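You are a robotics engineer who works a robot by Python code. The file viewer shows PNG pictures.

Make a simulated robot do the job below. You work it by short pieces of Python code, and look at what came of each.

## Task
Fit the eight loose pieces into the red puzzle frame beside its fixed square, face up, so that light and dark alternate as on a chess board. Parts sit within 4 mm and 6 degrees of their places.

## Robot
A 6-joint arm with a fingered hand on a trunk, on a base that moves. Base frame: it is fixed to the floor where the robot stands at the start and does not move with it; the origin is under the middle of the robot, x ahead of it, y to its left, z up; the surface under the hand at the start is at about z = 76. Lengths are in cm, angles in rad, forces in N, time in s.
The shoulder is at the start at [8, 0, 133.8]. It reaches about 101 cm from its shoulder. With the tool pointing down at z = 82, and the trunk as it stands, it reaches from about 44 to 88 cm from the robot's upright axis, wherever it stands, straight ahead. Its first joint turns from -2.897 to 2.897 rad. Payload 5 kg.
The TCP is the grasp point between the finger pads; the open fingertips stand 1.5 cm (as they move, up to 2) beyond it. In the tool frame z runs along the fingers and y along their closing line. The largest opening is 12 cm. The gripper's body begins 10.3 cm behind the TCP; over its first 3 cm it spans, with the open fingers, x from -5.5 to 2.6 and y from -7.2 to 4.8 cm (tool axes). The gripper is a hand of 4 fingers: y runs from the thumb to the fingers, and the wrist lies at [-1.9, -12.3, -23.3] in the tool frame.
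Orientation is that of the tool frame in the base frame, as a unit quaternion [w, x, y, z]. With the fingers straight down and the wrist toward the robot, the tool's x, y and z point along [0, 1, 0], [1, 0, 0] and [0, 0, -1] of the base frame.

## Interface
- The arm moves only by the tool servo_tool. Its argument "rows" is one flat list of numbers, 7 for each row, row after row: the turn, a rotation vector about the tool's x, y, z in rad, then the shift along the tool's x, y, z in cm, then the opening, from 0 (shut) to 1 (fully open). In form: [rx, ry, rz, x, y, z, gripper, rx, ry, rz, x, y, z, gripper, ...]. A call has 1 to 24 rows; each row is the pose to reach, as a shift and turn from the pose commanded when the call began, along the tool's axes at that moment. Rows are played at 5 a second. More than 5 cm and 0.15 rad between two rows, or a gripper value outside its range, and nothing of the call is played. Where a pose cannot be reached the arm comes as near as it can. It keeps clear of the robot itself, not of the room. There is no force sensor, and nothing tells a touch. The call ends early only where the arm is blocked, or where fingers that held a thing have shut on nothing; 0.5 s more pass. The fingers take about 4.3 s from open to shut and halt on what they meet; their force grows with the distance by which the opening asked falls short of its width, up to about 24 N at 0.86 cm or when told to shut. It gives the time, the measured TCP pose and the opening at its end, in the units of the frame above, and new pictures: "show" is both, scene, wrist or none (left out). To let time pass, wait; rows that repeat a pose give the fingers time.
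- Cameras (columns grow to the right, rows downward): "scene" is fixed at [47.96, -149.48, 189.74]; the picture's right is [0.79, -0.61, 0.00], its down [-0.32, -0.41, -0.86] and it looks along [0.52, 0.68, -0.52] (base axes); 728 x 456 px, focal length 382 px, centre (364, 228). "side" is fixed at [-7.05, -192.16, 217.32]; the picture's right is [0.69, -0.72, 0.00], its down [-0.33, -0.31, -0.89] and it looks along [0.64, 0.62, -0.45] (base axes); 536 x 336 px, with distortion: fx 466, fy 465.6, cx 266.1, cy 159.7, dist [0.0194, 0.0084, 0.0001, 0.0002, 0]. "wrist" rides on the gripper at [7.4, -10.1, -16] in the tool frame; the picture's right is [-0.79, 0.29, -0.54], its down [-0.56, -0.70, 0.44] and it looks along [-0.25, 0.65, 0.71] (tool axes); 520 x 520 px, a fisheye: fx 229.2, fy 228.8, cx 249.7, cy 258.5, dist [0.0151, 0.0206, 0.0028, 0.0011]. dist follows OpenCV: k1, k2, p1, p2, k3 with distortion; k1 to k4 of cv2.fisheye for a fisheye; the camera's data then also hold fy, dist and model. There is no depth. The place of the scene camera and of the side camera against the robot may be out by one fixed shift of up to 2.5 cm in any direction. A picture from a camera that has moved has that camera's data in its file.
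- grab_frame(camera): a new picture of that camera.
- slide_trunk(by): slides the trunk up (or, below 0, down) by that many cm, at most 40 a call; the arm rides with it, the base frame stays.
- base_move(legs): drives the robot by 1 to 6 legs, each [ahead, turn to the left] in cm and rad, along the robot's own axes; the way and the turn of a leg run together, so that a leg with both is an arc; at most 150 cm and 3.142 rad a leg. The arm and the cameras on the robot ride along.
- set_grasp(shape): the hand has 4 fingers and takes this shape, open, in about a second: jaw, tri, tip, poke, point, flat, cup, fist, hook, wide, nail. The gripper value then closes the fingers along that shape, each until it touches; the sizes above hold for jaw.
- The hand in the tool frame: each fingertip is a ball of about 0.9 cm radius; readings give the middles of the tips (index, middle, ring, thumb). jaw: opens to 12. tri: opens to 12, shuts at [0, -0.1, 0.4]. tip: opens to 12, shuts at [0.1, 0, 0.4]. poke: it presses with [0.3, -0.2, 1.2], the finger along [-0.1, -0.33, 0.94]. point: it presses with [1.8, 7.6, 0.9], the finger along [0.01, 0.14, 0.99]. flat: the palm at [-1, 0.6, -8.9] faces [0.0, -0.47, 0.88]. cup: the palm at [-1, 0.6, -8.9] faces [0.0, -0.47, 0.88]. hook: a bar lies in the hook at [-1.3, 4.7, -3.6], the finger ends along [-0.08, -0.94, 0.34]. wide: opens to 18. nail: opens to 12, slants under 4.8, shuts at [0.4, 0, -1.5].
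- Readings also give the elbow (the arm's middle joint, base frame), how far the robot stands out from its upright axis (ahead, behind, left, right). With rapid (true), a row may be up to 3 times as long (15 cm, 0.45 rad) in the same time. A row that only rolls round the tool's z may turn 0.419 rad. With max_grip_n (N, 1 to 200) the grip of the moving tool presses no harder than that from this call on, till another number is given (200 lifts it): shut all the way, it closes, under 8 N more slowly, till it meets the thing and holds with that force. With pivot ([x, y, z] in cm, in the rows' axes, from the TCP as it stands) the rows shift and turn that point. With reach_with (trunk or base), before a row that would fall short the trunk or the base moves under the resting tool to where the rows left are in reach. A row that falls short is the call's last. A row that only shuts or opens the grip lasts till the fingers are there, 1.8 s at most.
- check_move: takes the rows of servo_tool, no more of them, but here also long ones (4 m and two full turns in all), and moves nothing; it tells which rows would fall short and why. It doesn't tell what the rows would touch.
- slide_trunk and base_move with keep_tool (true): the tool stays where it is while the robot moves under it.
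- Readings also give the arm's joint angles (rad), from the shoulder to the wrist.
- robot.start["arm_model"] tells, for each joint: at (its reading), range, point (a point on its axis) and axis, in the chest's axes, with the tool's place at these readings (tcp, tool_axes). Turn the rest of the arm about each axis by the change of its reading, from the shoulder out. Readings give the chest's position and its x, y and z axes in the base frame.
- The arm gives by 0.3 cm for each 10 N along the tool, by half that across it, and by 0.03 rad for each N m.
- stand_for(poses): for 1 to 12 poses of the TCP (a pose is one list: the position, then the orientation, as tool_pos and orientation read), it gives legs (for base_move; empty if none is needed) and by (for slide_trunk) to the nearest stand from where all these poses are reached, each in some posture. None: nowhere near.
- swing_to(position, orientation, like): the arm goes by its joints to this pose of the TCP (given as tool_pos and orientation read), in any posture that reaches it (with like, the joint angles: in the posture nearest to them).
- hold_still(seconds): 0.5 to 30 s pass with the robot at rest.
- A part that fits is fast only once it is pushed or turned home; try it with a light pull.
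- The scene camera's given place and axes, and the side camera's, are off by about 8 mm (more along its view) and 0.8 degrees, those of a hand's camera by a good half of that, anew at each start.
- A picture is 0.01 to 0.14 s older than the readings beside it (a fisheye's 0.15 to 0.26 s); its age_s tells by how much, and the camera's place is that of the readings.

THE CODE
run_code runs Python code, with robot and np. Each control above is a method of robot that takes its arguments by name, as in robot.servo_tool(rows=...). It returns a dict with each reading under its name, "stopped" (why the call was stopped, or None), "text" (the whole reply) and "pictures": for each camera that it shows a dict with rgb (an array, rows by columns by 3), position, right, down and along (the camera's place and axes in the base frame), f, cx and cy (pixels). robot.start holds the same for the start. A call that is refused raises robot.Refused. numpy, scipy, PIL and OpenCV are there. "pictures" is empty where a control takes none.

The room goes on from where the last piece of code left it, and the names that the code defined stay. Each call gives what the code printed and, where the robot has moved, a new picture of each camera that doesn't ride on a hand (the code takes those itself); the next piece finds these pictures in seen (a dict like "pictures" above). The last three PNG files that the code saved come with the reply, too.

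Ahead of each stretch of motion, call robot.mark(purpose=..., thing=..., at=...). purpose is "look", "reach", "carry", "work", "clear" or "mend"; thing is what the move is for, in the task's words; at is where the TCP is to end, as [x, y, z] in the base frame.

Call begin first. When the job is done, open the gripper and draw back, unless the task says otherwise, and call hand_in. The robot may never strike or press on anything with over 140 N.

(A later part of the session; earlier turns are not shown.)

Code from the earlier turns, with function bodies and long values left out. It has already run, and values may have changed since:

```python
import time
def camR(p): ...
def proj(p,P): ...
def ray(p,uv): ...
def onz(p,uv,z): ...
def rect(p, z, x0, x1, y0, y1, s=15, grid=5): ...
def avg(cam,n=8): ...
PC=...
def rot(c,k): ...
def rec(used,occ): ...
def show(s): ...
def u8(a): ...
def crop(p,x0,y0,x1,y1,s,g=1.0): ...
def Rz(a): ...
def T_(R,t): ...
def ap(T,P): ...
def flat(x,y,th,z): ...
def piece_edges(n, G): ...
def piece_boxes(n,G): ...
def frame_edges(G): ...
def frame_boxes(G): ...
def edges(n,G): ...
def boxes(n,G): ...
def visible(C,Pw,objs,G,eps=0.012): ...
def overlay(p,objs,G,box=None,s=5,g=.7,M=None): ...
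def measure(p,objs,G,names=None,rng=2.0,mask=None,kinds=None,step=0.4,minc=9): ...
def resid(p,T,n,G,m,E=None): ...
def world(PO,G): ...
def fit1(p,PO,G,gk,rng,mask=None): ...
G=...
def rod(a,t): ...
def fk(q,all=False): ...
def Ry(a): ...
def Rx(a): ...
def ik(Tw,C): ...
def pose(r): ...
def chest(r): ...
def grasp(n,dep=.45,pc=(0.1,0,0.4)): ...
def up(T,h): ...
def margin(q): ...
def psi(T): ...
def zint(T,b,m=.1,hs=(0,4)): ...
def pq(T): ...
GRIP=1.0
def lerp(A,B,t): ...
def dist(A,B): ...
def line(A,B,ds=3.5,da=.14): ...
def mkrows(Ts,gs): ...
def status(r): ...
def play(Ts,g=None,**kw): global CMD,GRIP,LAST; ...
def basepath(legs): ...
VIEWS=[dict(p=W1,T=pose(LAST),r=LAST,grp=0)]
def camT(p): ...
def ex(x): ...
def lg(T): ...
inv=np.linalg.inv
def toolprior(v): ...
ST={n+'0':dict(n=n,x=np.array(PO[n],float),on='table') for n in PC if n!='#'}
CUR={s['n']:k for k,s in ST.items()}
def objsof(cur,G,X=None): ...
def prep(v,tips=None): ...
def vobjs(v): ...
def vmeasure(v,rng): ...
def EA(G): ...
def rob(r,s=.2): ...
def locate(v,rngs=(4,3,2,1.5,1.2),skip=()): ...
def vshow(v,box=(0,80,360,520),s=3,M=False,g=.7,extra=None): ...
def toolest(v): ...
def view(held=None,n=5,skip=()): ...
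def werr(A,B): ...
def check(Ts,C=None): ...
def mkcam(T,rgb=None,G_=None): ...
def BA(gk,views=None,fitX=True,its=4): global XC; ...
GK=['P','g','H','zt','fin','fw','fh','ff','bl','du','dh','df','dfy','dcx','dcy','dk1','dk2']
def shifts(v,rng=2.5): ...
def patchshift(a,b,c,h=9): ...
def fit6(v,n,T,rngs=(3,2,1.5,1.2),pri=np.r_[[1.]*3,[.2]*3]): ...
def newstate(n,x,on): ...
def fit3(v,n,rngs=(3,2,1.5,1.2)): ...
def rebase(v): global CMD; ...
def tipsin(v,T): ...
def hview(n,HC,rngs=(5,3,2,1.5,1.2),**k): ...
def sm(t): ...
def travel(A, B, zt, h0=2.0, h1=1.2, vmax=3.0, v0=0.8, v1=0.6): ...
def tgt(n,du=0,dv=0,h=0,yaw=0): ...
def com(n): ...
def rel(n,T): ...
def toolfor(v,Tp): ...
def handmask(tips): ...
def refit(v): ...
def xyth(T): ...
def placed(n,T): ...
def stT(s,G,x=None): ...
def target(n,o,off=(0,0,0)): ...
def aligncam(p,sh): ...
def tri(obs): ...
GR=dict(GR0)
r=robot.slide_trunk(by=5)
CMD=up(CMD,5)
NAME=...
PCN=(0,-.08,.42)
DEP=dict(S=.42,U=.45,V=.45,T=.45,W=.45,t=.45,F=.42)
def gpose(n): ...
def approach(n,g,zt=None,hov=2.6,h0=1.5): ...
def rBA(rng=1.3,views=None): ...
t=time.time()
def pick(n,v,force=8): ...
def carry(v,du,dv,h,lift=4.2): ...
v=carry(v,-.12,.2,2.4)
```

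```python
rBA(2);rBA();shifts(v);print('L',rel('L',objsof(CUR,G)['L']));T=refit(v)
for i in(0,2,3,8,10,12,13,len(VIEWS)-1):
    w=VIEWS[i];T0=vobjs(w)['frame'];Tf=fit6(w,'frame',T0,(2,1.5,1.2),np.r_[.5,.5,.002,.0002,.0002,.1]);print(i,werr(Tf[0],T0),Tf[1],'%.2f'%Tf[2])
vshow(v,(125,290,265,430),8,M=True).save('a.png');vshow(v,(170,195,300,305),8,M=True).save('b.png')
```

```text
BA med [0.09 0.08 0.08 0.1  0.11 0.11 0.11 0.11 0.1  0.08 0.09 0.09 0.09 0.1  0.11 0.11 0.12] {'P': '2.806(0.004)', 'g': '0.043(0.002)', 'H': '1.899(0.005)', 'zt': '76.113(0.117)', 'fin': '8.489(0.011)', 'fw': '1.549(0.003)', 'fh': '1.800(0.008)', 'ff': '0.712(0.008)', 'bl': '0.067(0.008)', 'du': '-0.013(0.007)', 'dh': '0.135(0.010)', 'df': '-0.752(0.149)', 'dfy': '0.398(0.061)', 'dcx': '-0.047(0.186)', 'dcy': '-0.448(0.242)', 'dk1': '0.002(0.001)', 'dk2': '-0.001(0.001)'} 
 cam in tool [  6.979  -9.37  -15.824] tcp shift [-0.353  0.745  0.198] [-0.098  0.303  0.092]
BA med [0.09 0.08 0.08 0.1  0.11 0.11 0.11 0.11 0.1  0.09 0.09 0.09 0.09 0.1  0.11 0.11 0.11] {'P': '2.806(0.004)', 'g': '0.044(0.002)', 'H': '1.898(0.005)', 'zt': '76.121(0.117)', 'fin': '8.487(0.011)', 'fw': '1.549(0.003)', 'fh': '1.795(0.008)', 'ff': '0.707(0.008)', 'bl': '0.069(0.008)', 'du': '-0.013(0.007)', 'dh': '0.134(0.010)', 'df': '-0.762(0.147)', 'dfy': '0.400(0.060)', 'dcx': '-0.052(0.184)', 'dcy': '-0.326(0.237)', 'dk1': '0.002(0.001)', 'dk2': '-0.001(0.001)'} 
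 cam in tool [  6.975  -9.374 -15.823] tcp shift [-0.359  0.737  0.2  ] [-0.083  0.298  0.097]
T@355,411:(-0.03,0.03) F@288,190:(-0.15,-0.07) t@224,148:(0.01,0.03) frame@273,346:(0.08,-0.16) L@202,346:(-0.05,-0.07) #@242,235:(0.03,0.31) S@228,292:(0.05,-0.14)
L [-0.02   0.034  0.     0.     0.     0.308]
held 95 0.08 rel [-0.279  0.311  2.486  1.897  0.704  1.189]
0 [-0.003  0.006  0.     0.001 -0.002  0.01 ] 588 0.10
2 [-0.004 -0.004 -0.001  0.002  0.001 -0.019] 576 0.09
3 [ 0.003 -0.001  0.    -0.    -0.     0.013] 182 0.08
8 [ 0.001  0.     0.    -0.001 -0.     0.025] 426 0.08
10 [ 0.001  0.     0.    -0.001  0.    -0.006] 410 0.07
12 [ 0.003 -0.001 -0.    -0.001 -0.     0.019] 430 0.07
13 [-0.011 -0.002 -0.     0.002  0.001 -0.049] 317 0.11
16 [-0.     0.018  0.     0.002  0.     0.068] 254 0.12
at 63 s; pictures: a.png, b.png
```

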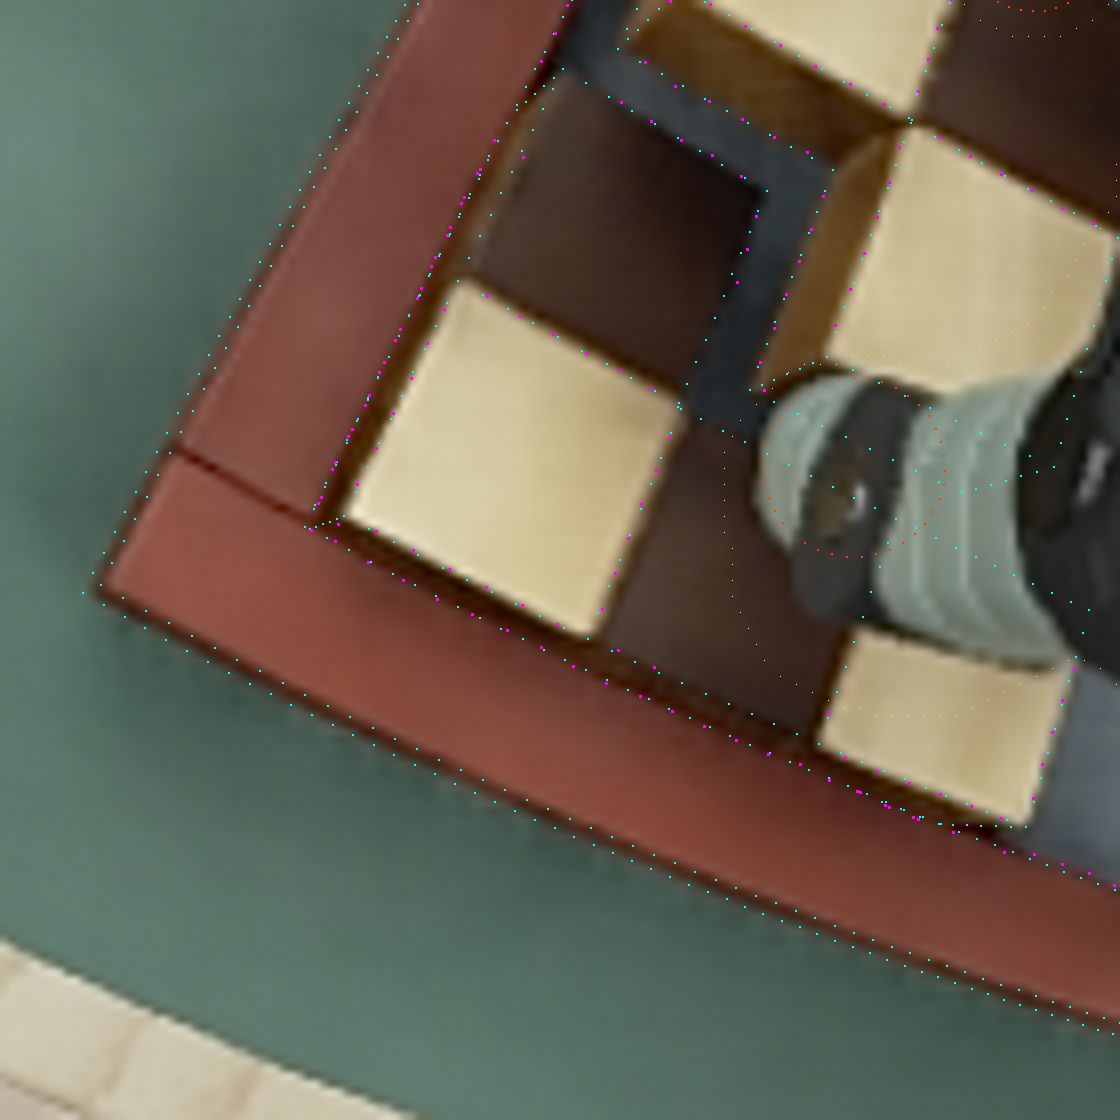

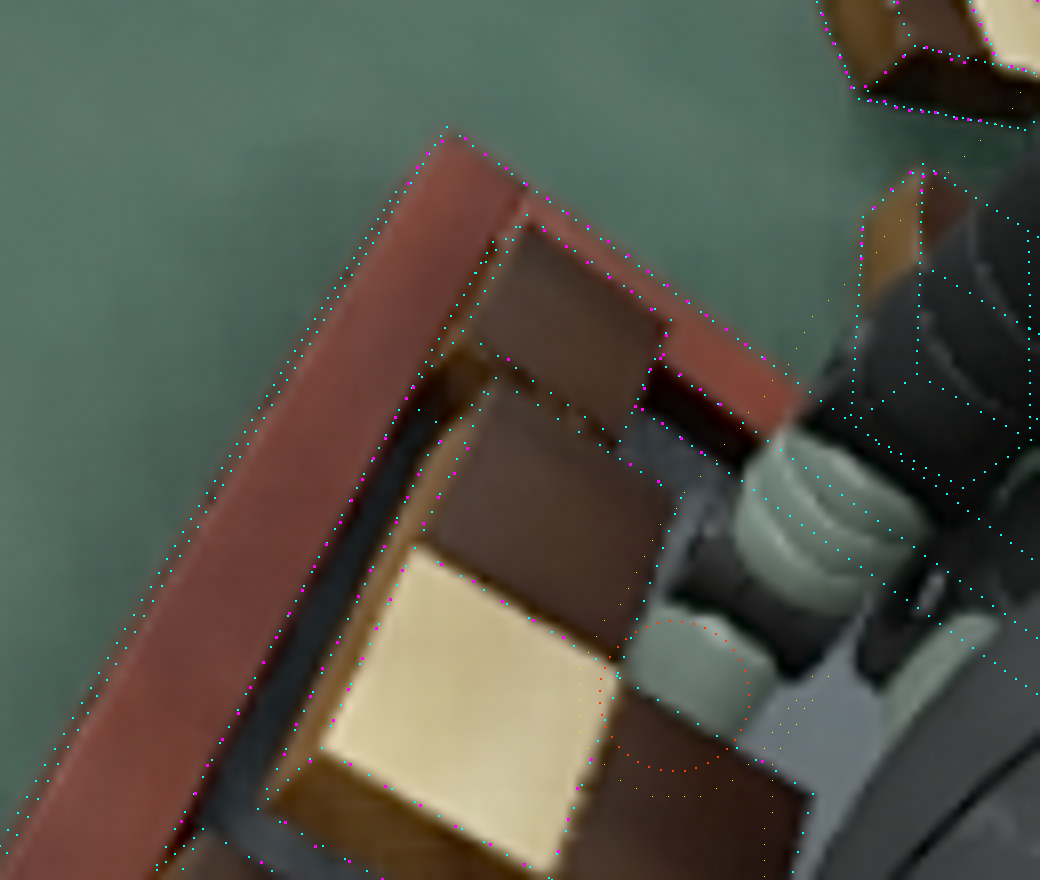

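```python
def lower(v,pts):
    n=v['held'];rebase(v);Ts=[toolfor(v,tgt(n,*a)) for a in pts]
    robot.mark(purpose='carry',thing=NAME[n],at=Ts[-1][:3,3].tolist())
    play(Ts)
    v,T=hview(n,v['HC']);print('rel',rel(n,T),'tool-cmd',werr(toolest(v),CMD));shifts(v)
    vshow(v,(130,200,330,420),5).save('a.png');return v
v=lower(v,[(-.15,.17,2.2),(-.12,.14,1.75),(.05,.02,1.6)])
```

```text
est-cmd [-0.039  0.153  0.069  0.46   0.07  -0.081]
t 63.5 stopped None pos [ 61.35 -46.22  80.2 ] psi 91.39 meas-cmd [-0.039 -0.133 -0.064] [-0.323 -0.145  0.349] 
 gap 4.99 tips [-0.07, 3.47, 0.53] [-0.12, -3.46, 0.28] q [0.571, 0.311, 0.0, 1.183, 0.525, -1.852, -2.072] chest [13.8, -32.53, 147.79] [13.77, -32.71, 0.023]
locate (521, np.float64(0.11869691374835441))
held S 66 0.06 sd [0.047 0.029 0.089] [0.701 0.491 0.347] 
 slip [-0.054 -0.001 -0.052  0.431  0.434 -0.425] tilt [0.007 0.657]
rel [ 0.03  -0.037  1.574 -0.657  0.008 -0.052] tool-cmd [-0.005  0.012  0.    -0.454  0.223  0.37 ]
T@363,411:(-0.17,-0.13) F@294,184:(-0.08,-0.00) t@228,143:(0.14,0.01) frame@293,350:(0.11,-0.19) L@210,341:(-0.33,0.09) #@250,234:(0.21,0.31) S@233,287:(0.01,-0.02)
at 64 s; pictures: scene, side, a.png
```

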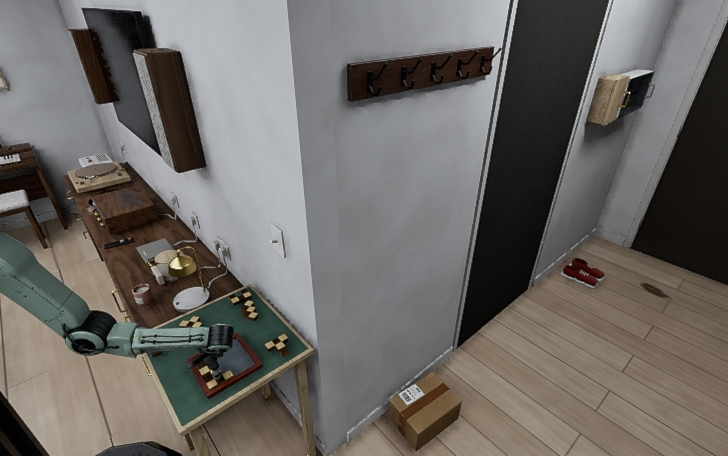

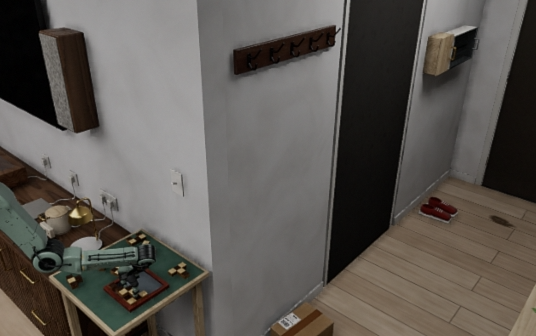

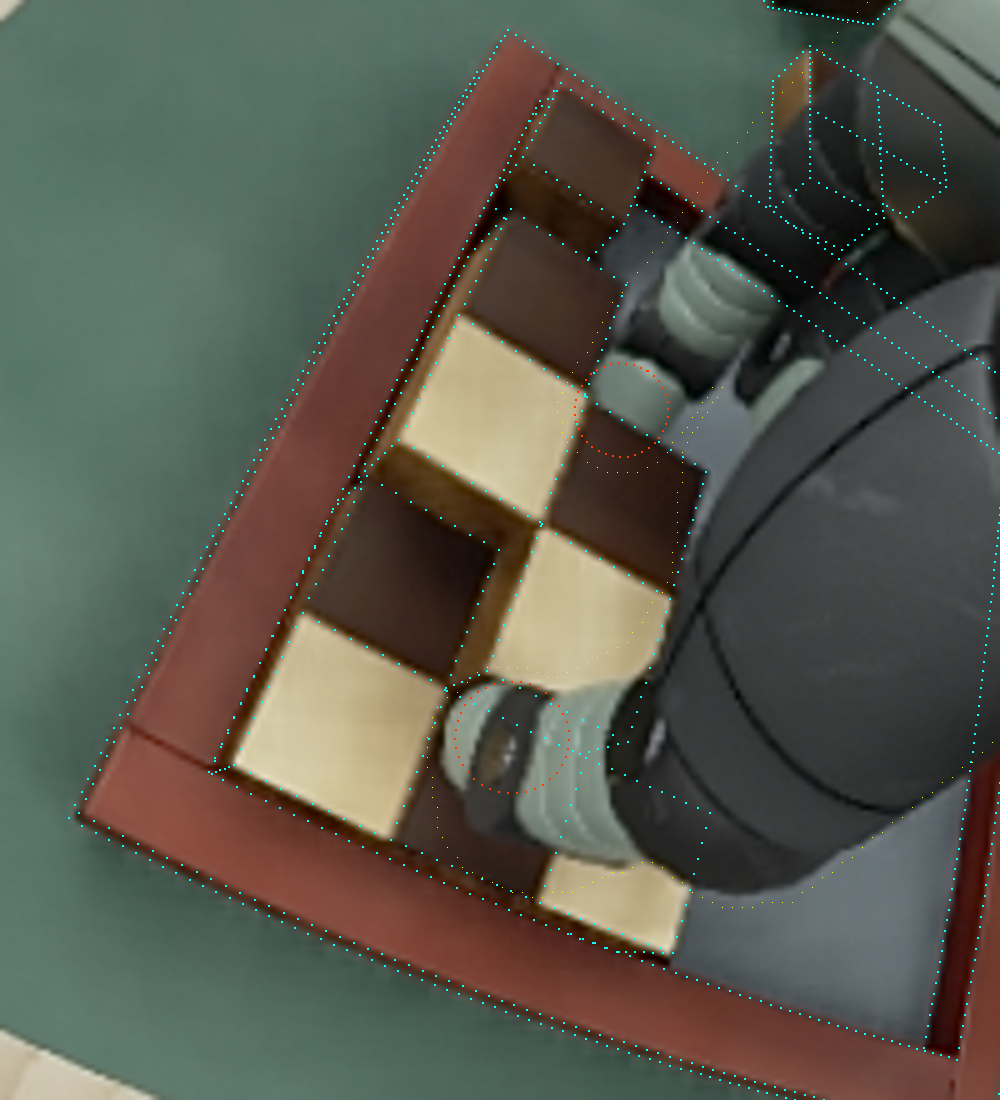

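```python
INFR=['L']
def survey(v,ns=None):
    for n in ns or INFR:
        try:
            f=fit3(v,n,(2,1.5,1.2));T3=vobjs(v)[n];T6,k,e,sd=fit6(v,n,T3);r=rel(n,T3)
            print(n,'flat',r[[0,1,5]],f[1:3],'6dof',rel(n,T6),'%.2f'%e,'sdz %.2f'%sd[2])
        except KeyError: print(n,'not seen')
def release(v,g):
    n=v['held'];T=v['C']@v['HC']
    robot.mark(purpose='clear',thing=NAME[n],at=CMD[:3,3].tolist())
    play([CMD],g)
    for m in INFR: newstate(m,ST[CUR[m]]['x'],'floor')
    v=placed(n,T);INFR.append(n)
    vshow(v,(130,200,330,420),5).save('a.png');return v
v=release(v,.52);survey(v)
```

```text
t 65.0 stopped None pos [ 61.35 -46.24  80.2 ] psi 91.27 meas-cmd [-0.039 -0.153 -0.064] [-0.211 -0.03   0.232] 
 gap 6.23 tips [0.07, 3.98, 0.48] [0.01, -4.19, 0.3] q [0.571, 0.311, 0.0, 1.183, 0.525, -1.852, -2.072] chest [13.81, -32.55, 147.79] [13.77, -32.71, 0.023]
locate (468, np.float64(0.11081974943545449))
('S', 64, np.float64(0.16), array([-0.141, -0.096,  0.019]))
flat rel [ 0.147 -0.224  0.     0.     0.     1.028] 
6dof rel [ 0.398 -0.27   0.381  1.377 -2.008 -0.026] 66 0.08
T@363,411:(-0.04,0.02) F@294,183:(-0.06,-0.01) t@228,143:(0.07,0.02) frame@286,349:(0.14,-0.36) L@204,341:(-1.34,0.58) S@225,293:(0.09,0.01) #@248,236:(0.08,0.29)
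[[ 5.376  0.309  0.842]
 [-2.787  0.541  1.166]]
L flat [ 0.081 -0.05   0.025] (61, np.float64(0.08)) 6dof [ 0.083 -0.054  0.005 -0.066 -0.021  0.051] 0.07 sdz 0.05
S flat [ 0.147 -0.224  1.027] (64, np.float64(0.16)) 6dof [ 0.398 -0.27   0.381  1.379 -2.011 -0.028] 0.08 sdz 0.16
at 65 s; pictures: scene, side, a.png
```

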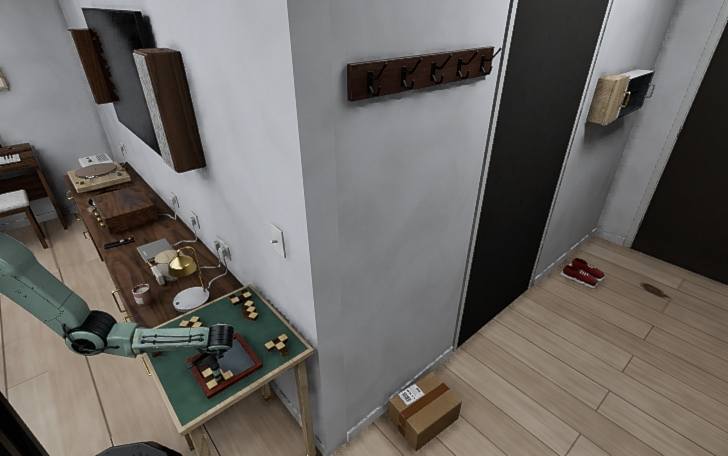

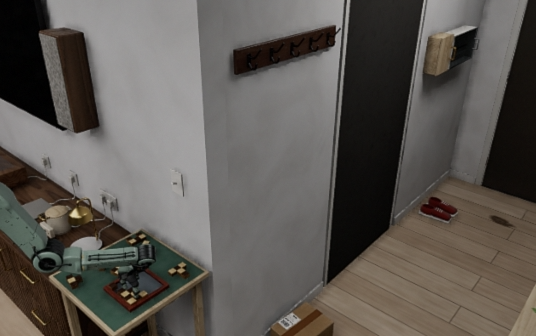

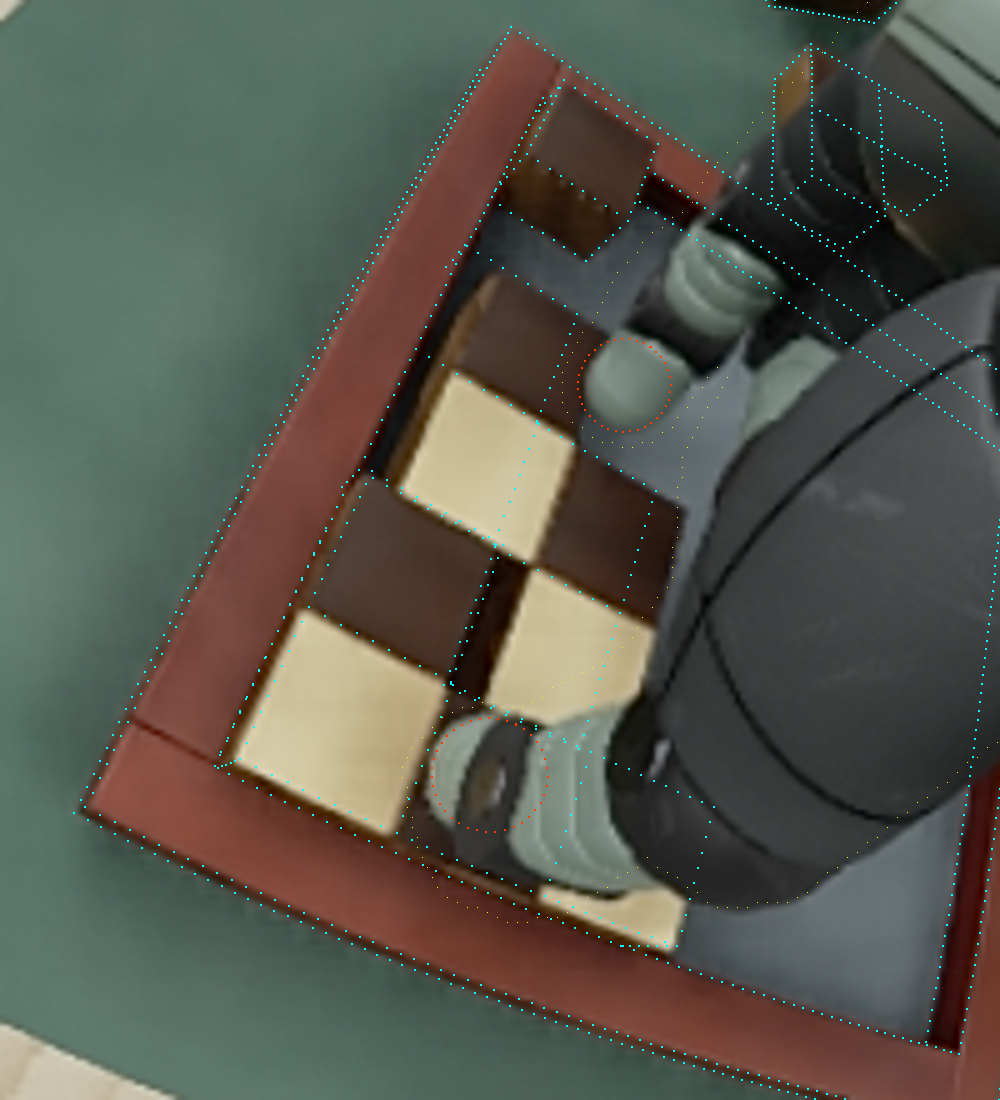

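```python
def search(v,n,R=1.2):
    # coarse search by colour of the tops
    s=ST[v['cur'][n]];c=mkcam(v['C']);img=v['p']['rgb'].astype(np.float32);best=None
    g=np.array([(a,b,0) for a in np.linspace(-1.25,1.25,6) for b in np.linspace(-1.25,1.25,6)])
    pts=np.concatenate([g+[q[0]*G['P'],q[1]*G['P'],0] for q in PC[n]]);col=np.repeat([q[2] for q in PC[n]],len(g))
    light=(img[...,0]>95)&(img[...,1]>.75*img[...,0])&(img[...,2]<.88*img[...,0]);dark=(img[...,0]<110)&(img[...,0]>1.03*img[...,2])&(img[...,0]>1.05*img[...,1])
    T0=tgt(n);cm=com(n);F=objsof(CUR,G)['frame'][:3,:3]
    for yw in np.arange(-10,10.1,1.5):
        P0=ap(tgt(n,0,0,0,yw),pts)
        for du in np.arange(-R,R+.01,.1):
            for dv in np.arange(-R,R+.01,.1):
                uv=np.clip(np.round(proj(c,P0+F@[du,dv,0])).astype(int),0,519);ix=(uv[:,1],uv[:,0])
                sc=np.where(v['mask'][ix],.8,np.where(col==1,light[ix],dark[ix])).mean()-.002*np.hypot(du,dv)-.0002*abs(yw)
                if best is None or sc>best[0]: best=(sc,du,dv,yw)
    s['x']=xyth(tgt(n,best[1],best[2],0,best[3]));return np.array(best)
print(search(v,'S'));survey(v);locate(v,(1.5,1.2));survey(v)
print(tipsin(v,objsof(CUR,G)['frame'])/[G['P'],G['P'],1]+[2.5,2.5,0])
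vshow(v,(130,200,330,420),5).save('a.png')
```

```text
[0.964 0.2   0.5   2.   ]
L flat [ 0.082 -0.049  0.018] (53, np.float64(0.07)) 6dof [ 0.086 -0.048 -0.009 -0.007 -0.304 -0.008] 0.07 sdz 0.05
S flat [0.142 0.586 0.668] (89, np.float64(0.09)) 6dof [ 0.086  0.609 -0.091 -0.181  0.225  0.816] 0.08 sdz 0.10
L flat [ 0.084 -0.052  0.009] (60, np.float64(0.08)) 6dof [ 0.077 -0.045 -0.012  0.166  0.246 -0.005] 0.07 sdz 0.05
S flat [0.145 0.584 0.669] (89, np.float64(0.09)) 6dof [ 0.09   0.606 -0.088 -0.182  0.221  0.81 ] 0.08 sdz 0.10
[[2.131 0.792 3.585]
 [5.041 0.762 3.909]]
at 65 s; pictures: a.png
```

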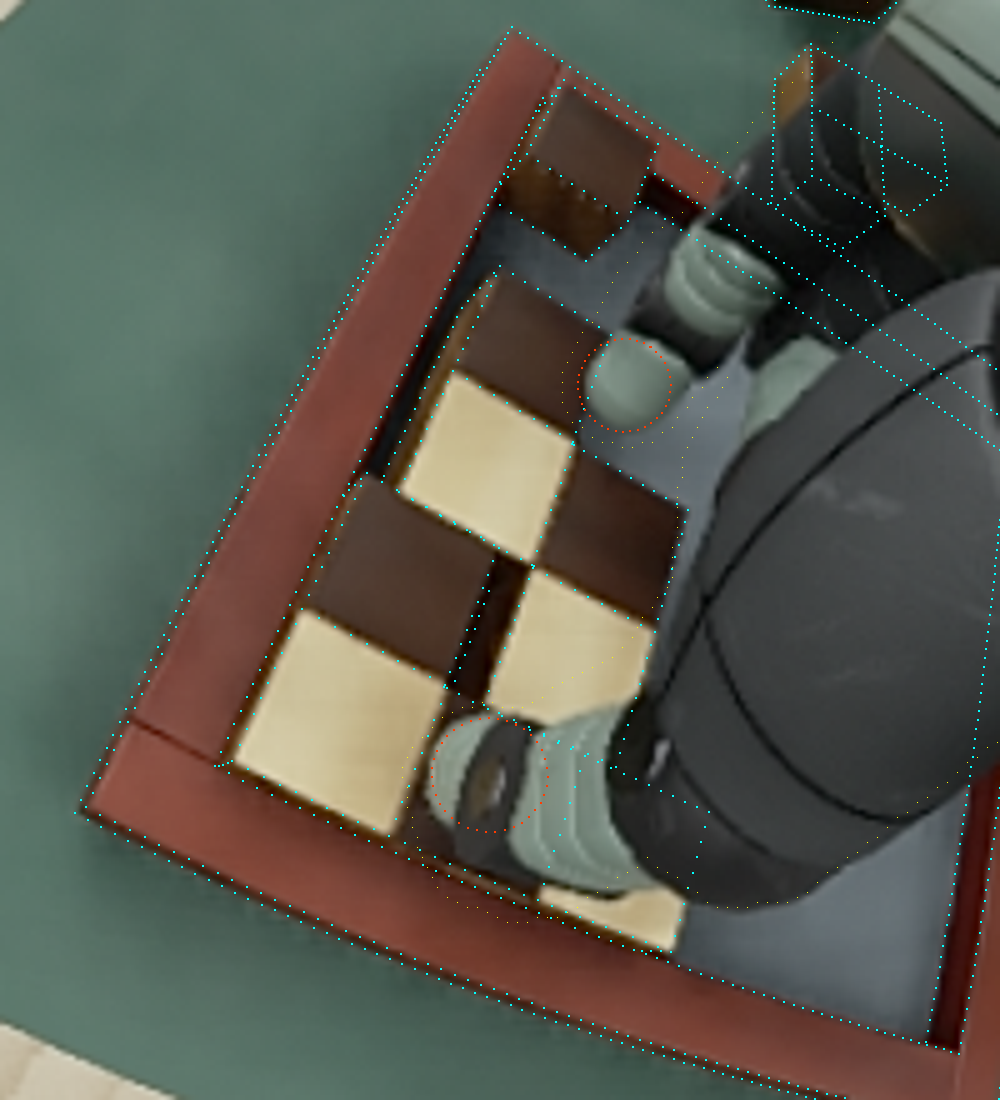

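```python
rebase(v);F=objsof(CUR,G)['frame']
def tipat(R,tip,pf): return T_(R,ap(objsof(CUR,G)['frame'],pf)-R@np.array(tip))
R=CMD[:3,:3].copy();TH=[0,-2.95,.33];u0=.7*G['P']
print(ap(inv(F)@CMD,TH))
Ts=[tipat(R,TH,p) for p in[(5.6,-4.4,4.5),(4.6,-3.1,4.8),(3.4,-1.8,4.8),(2.4,-.9,4.5),(u0,-.7,3.8),(u0,-.7,2.9),(u0,-.9,2.38),(u0,-1.4,2.33),(u0,-1.8,2.33),(u0,-2.0,2.33)]]
check(Ts)
robot.mark(purpose='work',thing=NAME['S'],at=Ts[-1][:3,3].tolist())
play(Ts,[GRIP]+[.33]*(len(Ts)-1))
def fresh():
    for m in INFR: newstate(m,ST[CUR[m]]['x'],'floor')
fresh();ST[CUR['S']]['x']=xyth(tgt('S',.1,0));v=view(skip=('S',));print(search(v,'S',.7));survey(v);shifts(v);print(werr(toolest(v),CMD),tipsin(v,F))
vshow(v,(130,200,330,420),5).save('a.png')
```

```text
est-cmd [-0.05  -0.126 -0.01  -0.461  0.1    0.341]
[ 5.891 -4.844  3.856]
rows 10 min margin 0.15 at 0
t 67.3 stopped None pos [ 64.02 -42.16  78.7 ] psi 91.27 meas-cmd [ 0.007  0.007 -0.028] [ 0.25  -0.129 -0.108] 
 gap 3.99 tips [-0.01, 2.88, 0.55] [0.02, -2.94, 0.4] q [0.473, 0.332, 0.0, 1.107, 0.55, -1.752, -2.014] chest [13.82, -32.56, 147.79] [13.77, -32.71, 0.023]
locate (686, np.float64(0.1305008555124575))
[0.993 0.2   0.1   0.5  ]
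L flat [ 0.087 -0.054  0.032] (105, np.float64(0.1)) 6dof [ 0.115 -0.043 -0.045  0.288 -1.818  0.007] 0.08 sdz 0.02
S flat [ 0.173  0.136 -0.032] (127, np.float64(0.1)) 6dof [ 0.165  0.138 -0.022  0.064 -0.013  0.001] 0.09 sdz 0.04
T@362,433:(0.03,0.37) V@274,218:(-0.18,0.22) F@283,179:(-0.14,-0.03) t@208,134:(-0.05,-0.13) frame@229,351:(0.01,-0.09) L@176,382:(0.07,0.00) S@189,311:(-0.01,-0.01) #@218,235:(-0.18,0.20)
[ 0.22   0.014  0.03  -0.033 -0.046 -0.038] [[-3.864 -1.666  2.034]
 [ 1.951 -1.803  2.292]]
at 67 s; pictures: scene, side, a.png
```

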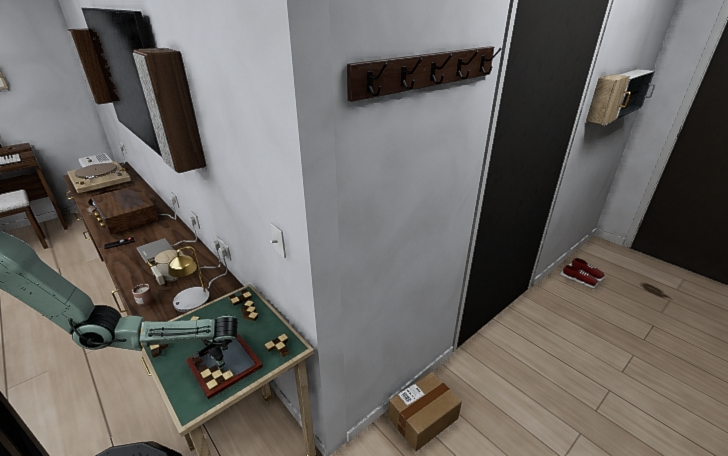

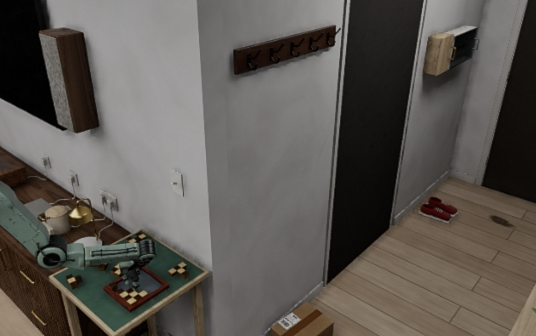

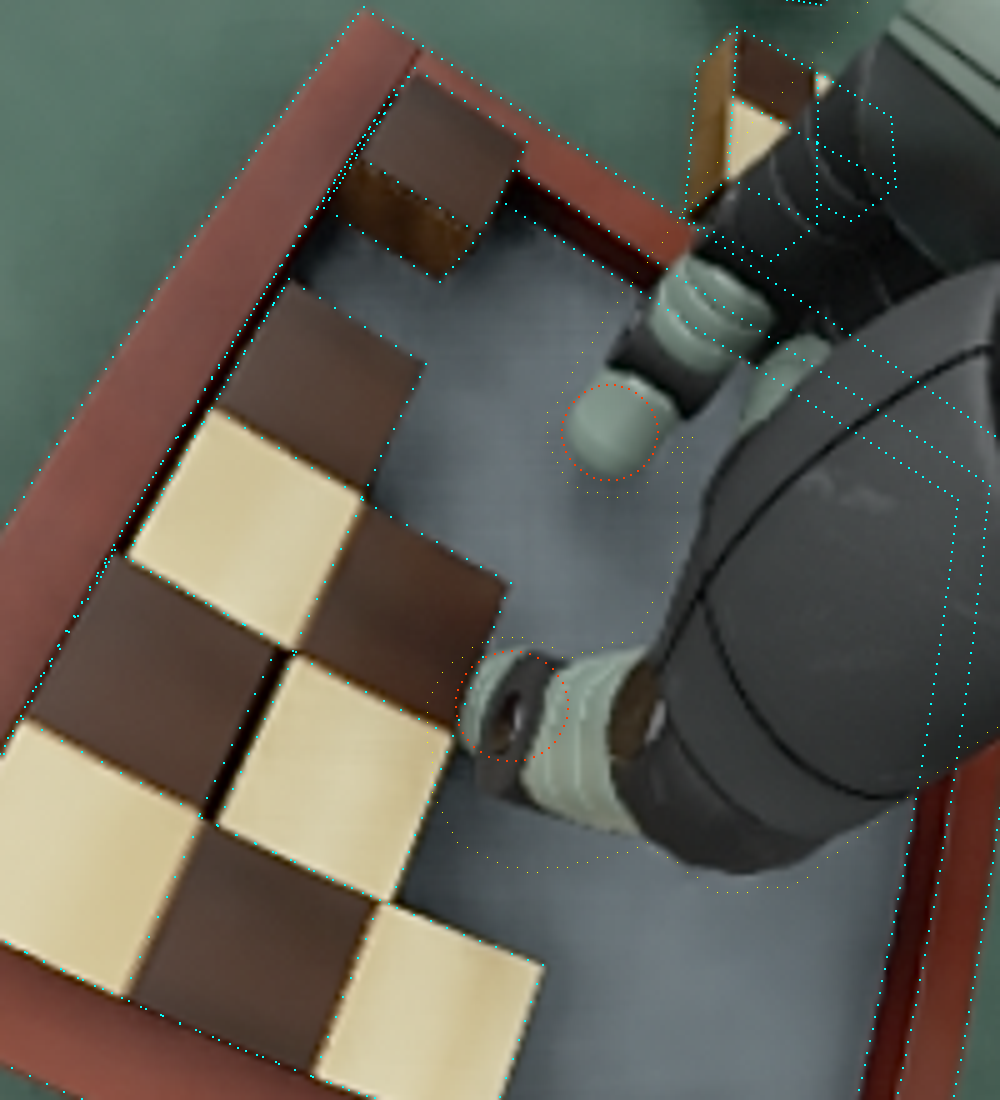

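```python
LOG=[];TRUE=toolest(v)
_play=play
def play(Ts,g=None,**kw):
    global TRUE
    D=TRUE@inv(CMD);r=_play(Ts,g,**kw);LOG.append(([D@T for T in Ts],len(VIEWS)));TRUE=D@Ts[-1];return r
rebase(v);B=CMD.copy();B[:3,3]+=F[:3,:3]@[0,-.23,0]
robot.mark(purpose='work',thing=NAME['S'],at=B[:3,3].tolist())
play([B]);fresh();ST[CUR['S']]['x']=xyth(tgt('S',.17,-.05));v=view(skip=('S',));survey(v)
assert abs(rel('S',vobjs(v)['S'])[1]+.05)<.09
rebase(v);GR['U']=(1,1,180,18,1)
def approach(n,g,zt=None,hov=2.6,h0=1.5,pre=[]):
    A=gpose(n);zt=zt or A[2,3]+5.;Ts=pre+travel(pre[-1] if pre else CMD,up(A,hov),zt,h0,.6,vmax=3.5,v0=1.2,v1=.8);assert check(Ts)>.02;check([A])
    robot.mark(purpose='reach',thing=NAME[n],at=A[:3,3].tolist())
    play(Ts,[GRIP]*2+[g]*(len(Ts)-2))
    v=view();shifts(v);print('tool-cmd',werr(toolest(v),CMD));print(tipsin(v,vobjs(v)[n]));vshow(v,(0,40,440,520)).save('a.png');return v
B=CMD.copy();B[:3,3]+=F[:3,:3]@[0,.6,.3]
v=approach('U',.33,pre=[B])
```

```text
est-cmd [ 0.22   0.014  0.03  -0.033 -0.046 -0.038]
t 67.8 stopped None pos [ 63.84 -42.25  78.73] psi 91.39 meas-cmd [-0.163 -0.087 -0.028] [ 0.057 -0.199  0.05 ] 
 gap 3.98 tips [-0.01, 2.88, 0.55] [-0.06, -3.05, 0.26] q [0.476, 0.328, 0.0, 1.112, 0.548, -1.756, -2.018] chest [13.84, -32.55, 147.79] [13.77, -32.71, 0.023]
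locate (704, np.float64(0.1301126434922634))
L flat [ 0.084 -0.048 -0.062] (105, np.float64(0.14)) 6dof [ 0.064 -0.045 -0.     0.199  1.657  0.006] 0.09 sdz 0.02
S flat [ 0.157 -0.069 -0.132] (96, np.float64(0.13)) 6dof [ 0.143 -0.058 -0.041  0.253 -0.026 -0.177] 0.10 sdz 0.04
est-cmd [-0.038 -0.006 -0.037  0.034  0.047  0.048]
rows 14 min margin 0.19 at 2
rows 1 min margin 0.10 at 0
t 71.1 stopped None pos [ 84.92 -13.93  80.77] psi 89.76 meas-cmd [ 0.026 -0.204  0.202] [-0.078 -0.303 -0.181] 
 gap 4.02 tips [-0.01, 2.88, 0.55] [0.03, -3.08, 0.26] q [-0.08, 0.593, 0.0, 0.714, 0.721, -1.045, -1.857] chest [13.8, -32.54, 147.79] [13.76, -32.71, 0.023]
locate (287, np.float64(0.09073453322634055))
U@211,293:(0.01,0.02) W@166,410:(0.00,-0.02) F@35,151:(-0.01,0.01)
tool-cmd [ 0.042 -0.118  0.242 -0.104  0.102 -0.207]
[[-0.035  2.907  2.266]
 [ 5.924  2.758  2.541]]
at 71 s; pictures: scene, side, a.png
```

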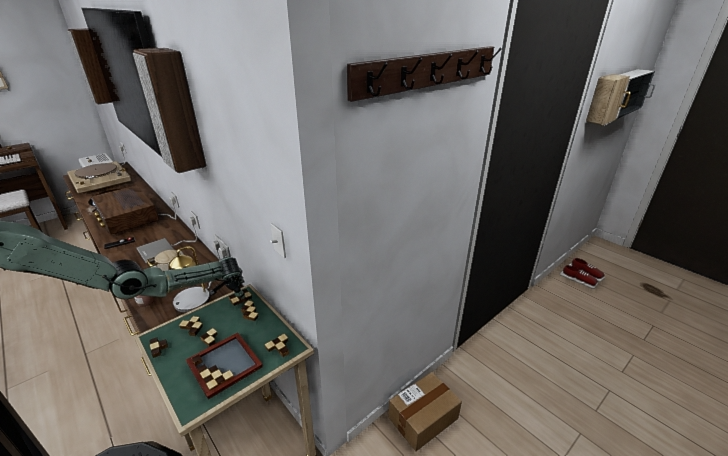

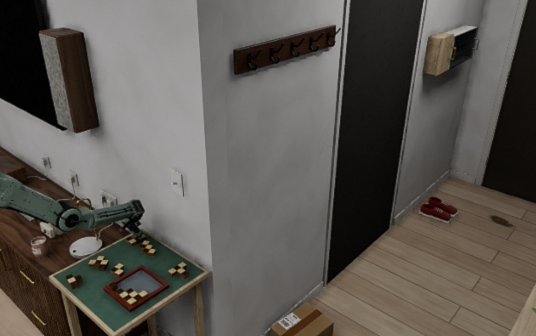

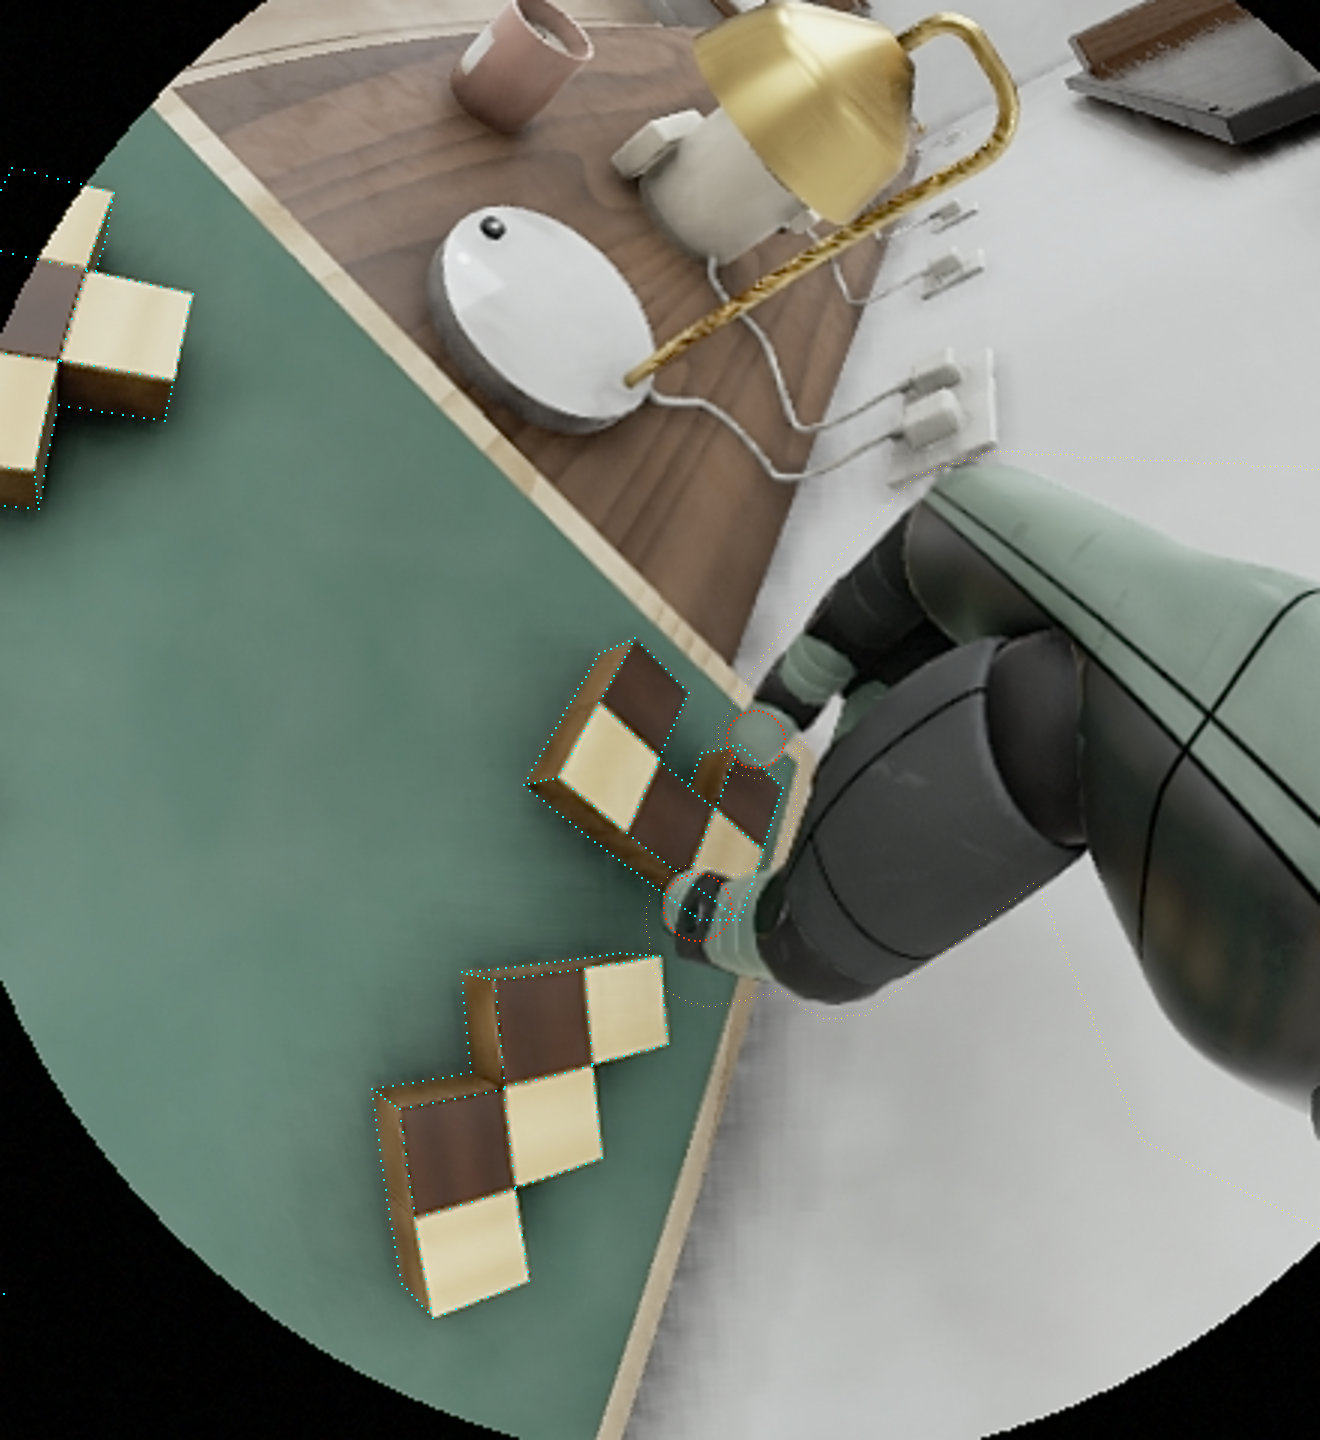

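```python
def clear2d(P,skip=()):
    out={}
    for n,T in objsof(CUR,G).items():
        if n in skip: continue
        q=ap(inv(T),P)[:2];dd=min(np.linalg.norm(np.maximum(0,np.maximum(np.array(lo[:2])-q,q-np.array(hi[:2])))) for lo,hi in boxes(n,G))
        if dd<4: out[n]=round(float(dd),2)
    return out
A=gpose('U')
for tip in([0,2.88,.53],[0,-3.0,.3],[0,-2.7,.3]): print(ap(A,tip),clear2d(ap(A,tip)))
O=objsof(CUR,G);h=G['P']/2-G['g']
print(ap(inv(O['U'])@O['W'],[[-h,2*G['P']+h,0],[h,2*G['P']+h,0],[-h,G['P']-h,0]]))
rect(mkcam(v['C'],v['p']['rgb']),G['zt']+G['H'],76,92,-30,-6,40,2).save('a.png')
```

```text
[ 85.061 -10.847  77.464] {'U': 1.41}
[ 84.983 -16.726  77.683] {'U': 1.56, 'W': 1.72}
[ 84.984 -16.426  77.683] {'U': 1.26, 'W': 1.97}
[[ 6.798  4.271  0.   ]
 [ 9.076  5.754  0.   ]
 [ 9.812 -0.358  0.   ]]
at 71 s; pictures: a.png
```

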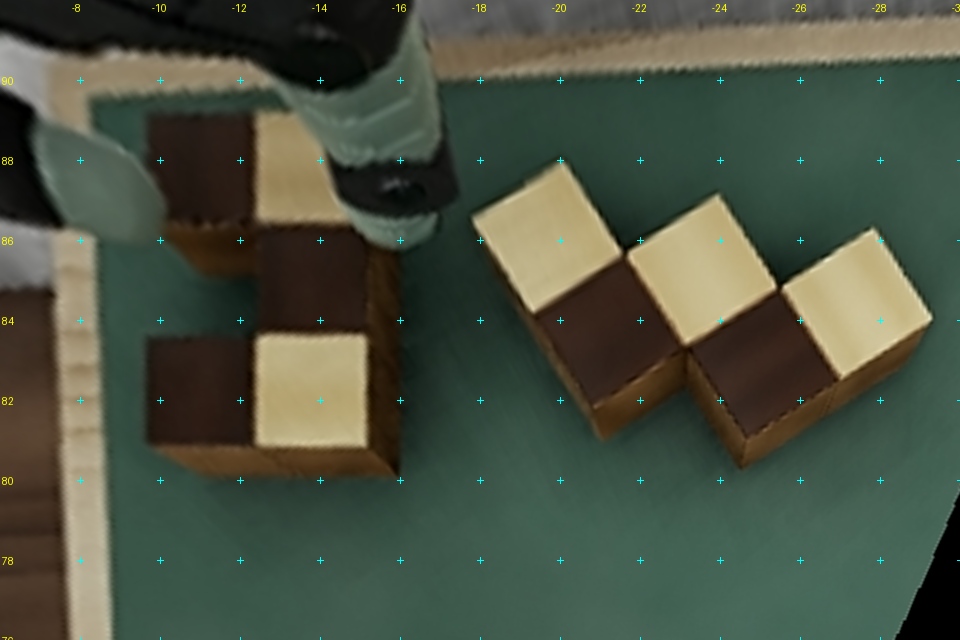

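```python
PCN=(0,-.08,.42);DEP['U']=.42
v=pick('U',v)
```

```text
est-cmd [ 0.042 -0.118  0.242 -0.104  0.102 -0.207]
t 72.2 stopped None pos [ 84.8  -13.88  77.83] psi 89.76 meas-cmd [-0.094 -0.154 -0.118] [-0.078 -0.303 -0.181] 
 gap 4.02 tips [-0.01, 2.88, 0.55] [0.03, -3.08, 0.26] q [-0.08, 0.688, 0.0, 0.435, 0.806, -0.911, -2.011] chest [13.79, -32.54, 147.79] [13.77, -32.71, 0.023]
locate (165, np.float64(0.10946164072834157))
U@227,285:(-0.12,0.09) W@188,424:(0.02,-0.03) F@40,139:(0.00,0.00)
tool-goal [-0.017 -0.063 -0.262 -0.025  0.058 -0.192]
[[-0.09   2.847 -0.804]
 [ 5.869  2.7   -0.538]]
bias [ 0.051  0.066 -0.097  0.279 -0.9    0.114] (102, np.float64(0.06851508097821757))
Traceback (most recent call last):
  File "code38", line 3, in <module>
    v=pick('U',v)
  File "code29", line 14, in pick
    assert abs(werr(toolest(v),A)[2])<.25 and Tb[2]<.2 and np.linalg.norm(werr(Tb[0],T0)[:3])<.3
           ^^^^^^^^^^^^^^^^^^^^^^^^^^^^^^^^^^^^^^^^^^^^^^^^^^^^^^^^^^^^^^^^^^^^^^^^^^^^^^^^^^^^^
AssertionError
at 72 s; pictures: scene, side, a.png
```

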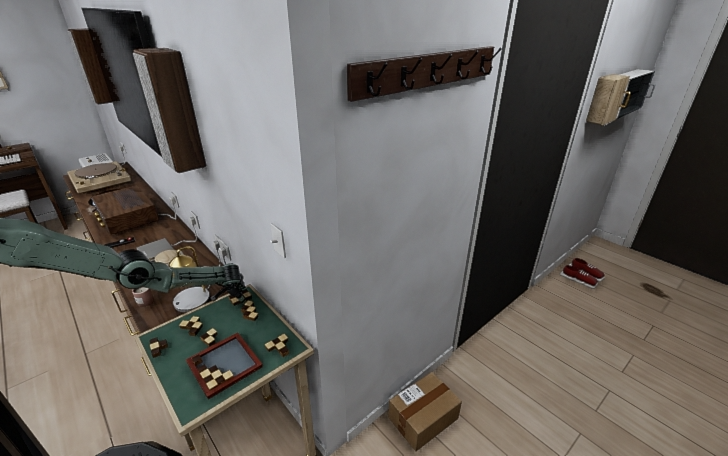

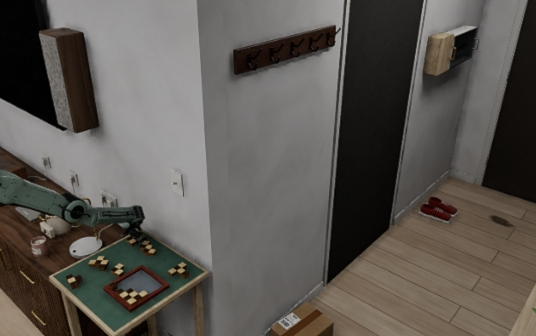

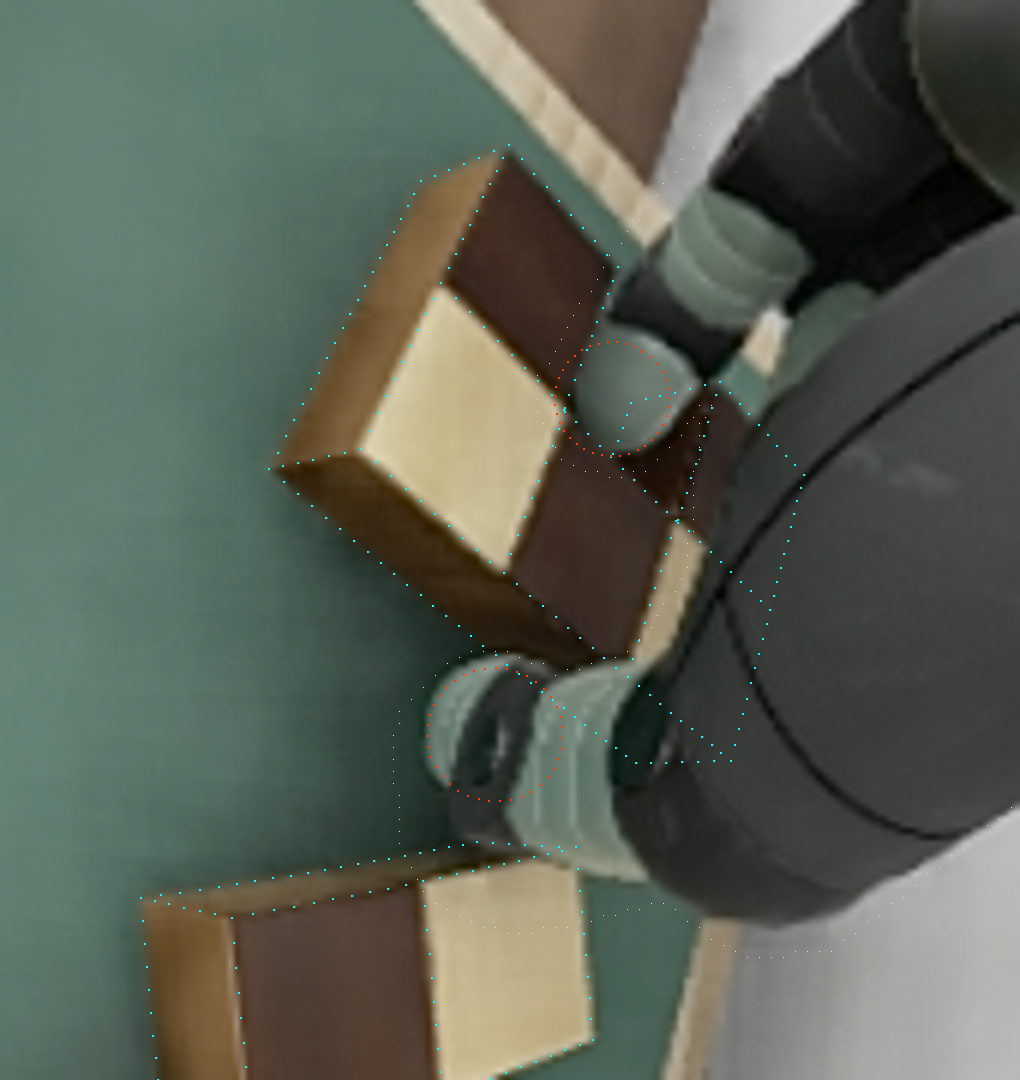

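```python
def close(n,v,force=8,dz=0):
    T0=vobjs(v)[n];B=up(CMD,dz)
    play([B,B] if dz else [B],0.0,max_grip_n=force);del CUR[n]
    v,T=hview(n,inv(up(v['C'],dz))@T0);print('moved',werr(T,T0));print(tipsin(v,T))
    vshow(v,(150,220,320,400),6).save('b.png');return v
v=close('U',VIEWS[-1],dz=.22)
```

```text
t 73.1 stopped None pos [ 84.95 -13.69  78.03] psi 89.76 meas-cmd [ 0.056  0.036 -0.138] [-0.078 -0.303 -0.181] 
 gap 2.49 tips [0.13, 2.2, 0.53] [-0.02, -2.23, 0.48] q [-0.082, 0.684, 0.0, 0.452, 0.799, -0.92, -1.997] chest [13.82, -32.54, 147.79] [13.77, -32.71, 0.023]
locate (172, np.float64(0.10556867588731535))
held U 105 0.07 sd [0.035 0.027 0.041] [0.295 0.306 0.238] 
 slip [-0.073 -0.034 -0.116  0.139 -0.681 -0.188] tilt [-0.104  0.757]
moved [ 0.042  0.064 -0.068  0.102 -0.758 -0.192]
[[ 0.548  2.774 -0.523]
 [ 4.977  2.903 -0.418]]
at 73 s; pictures: scene, side, b.png
```

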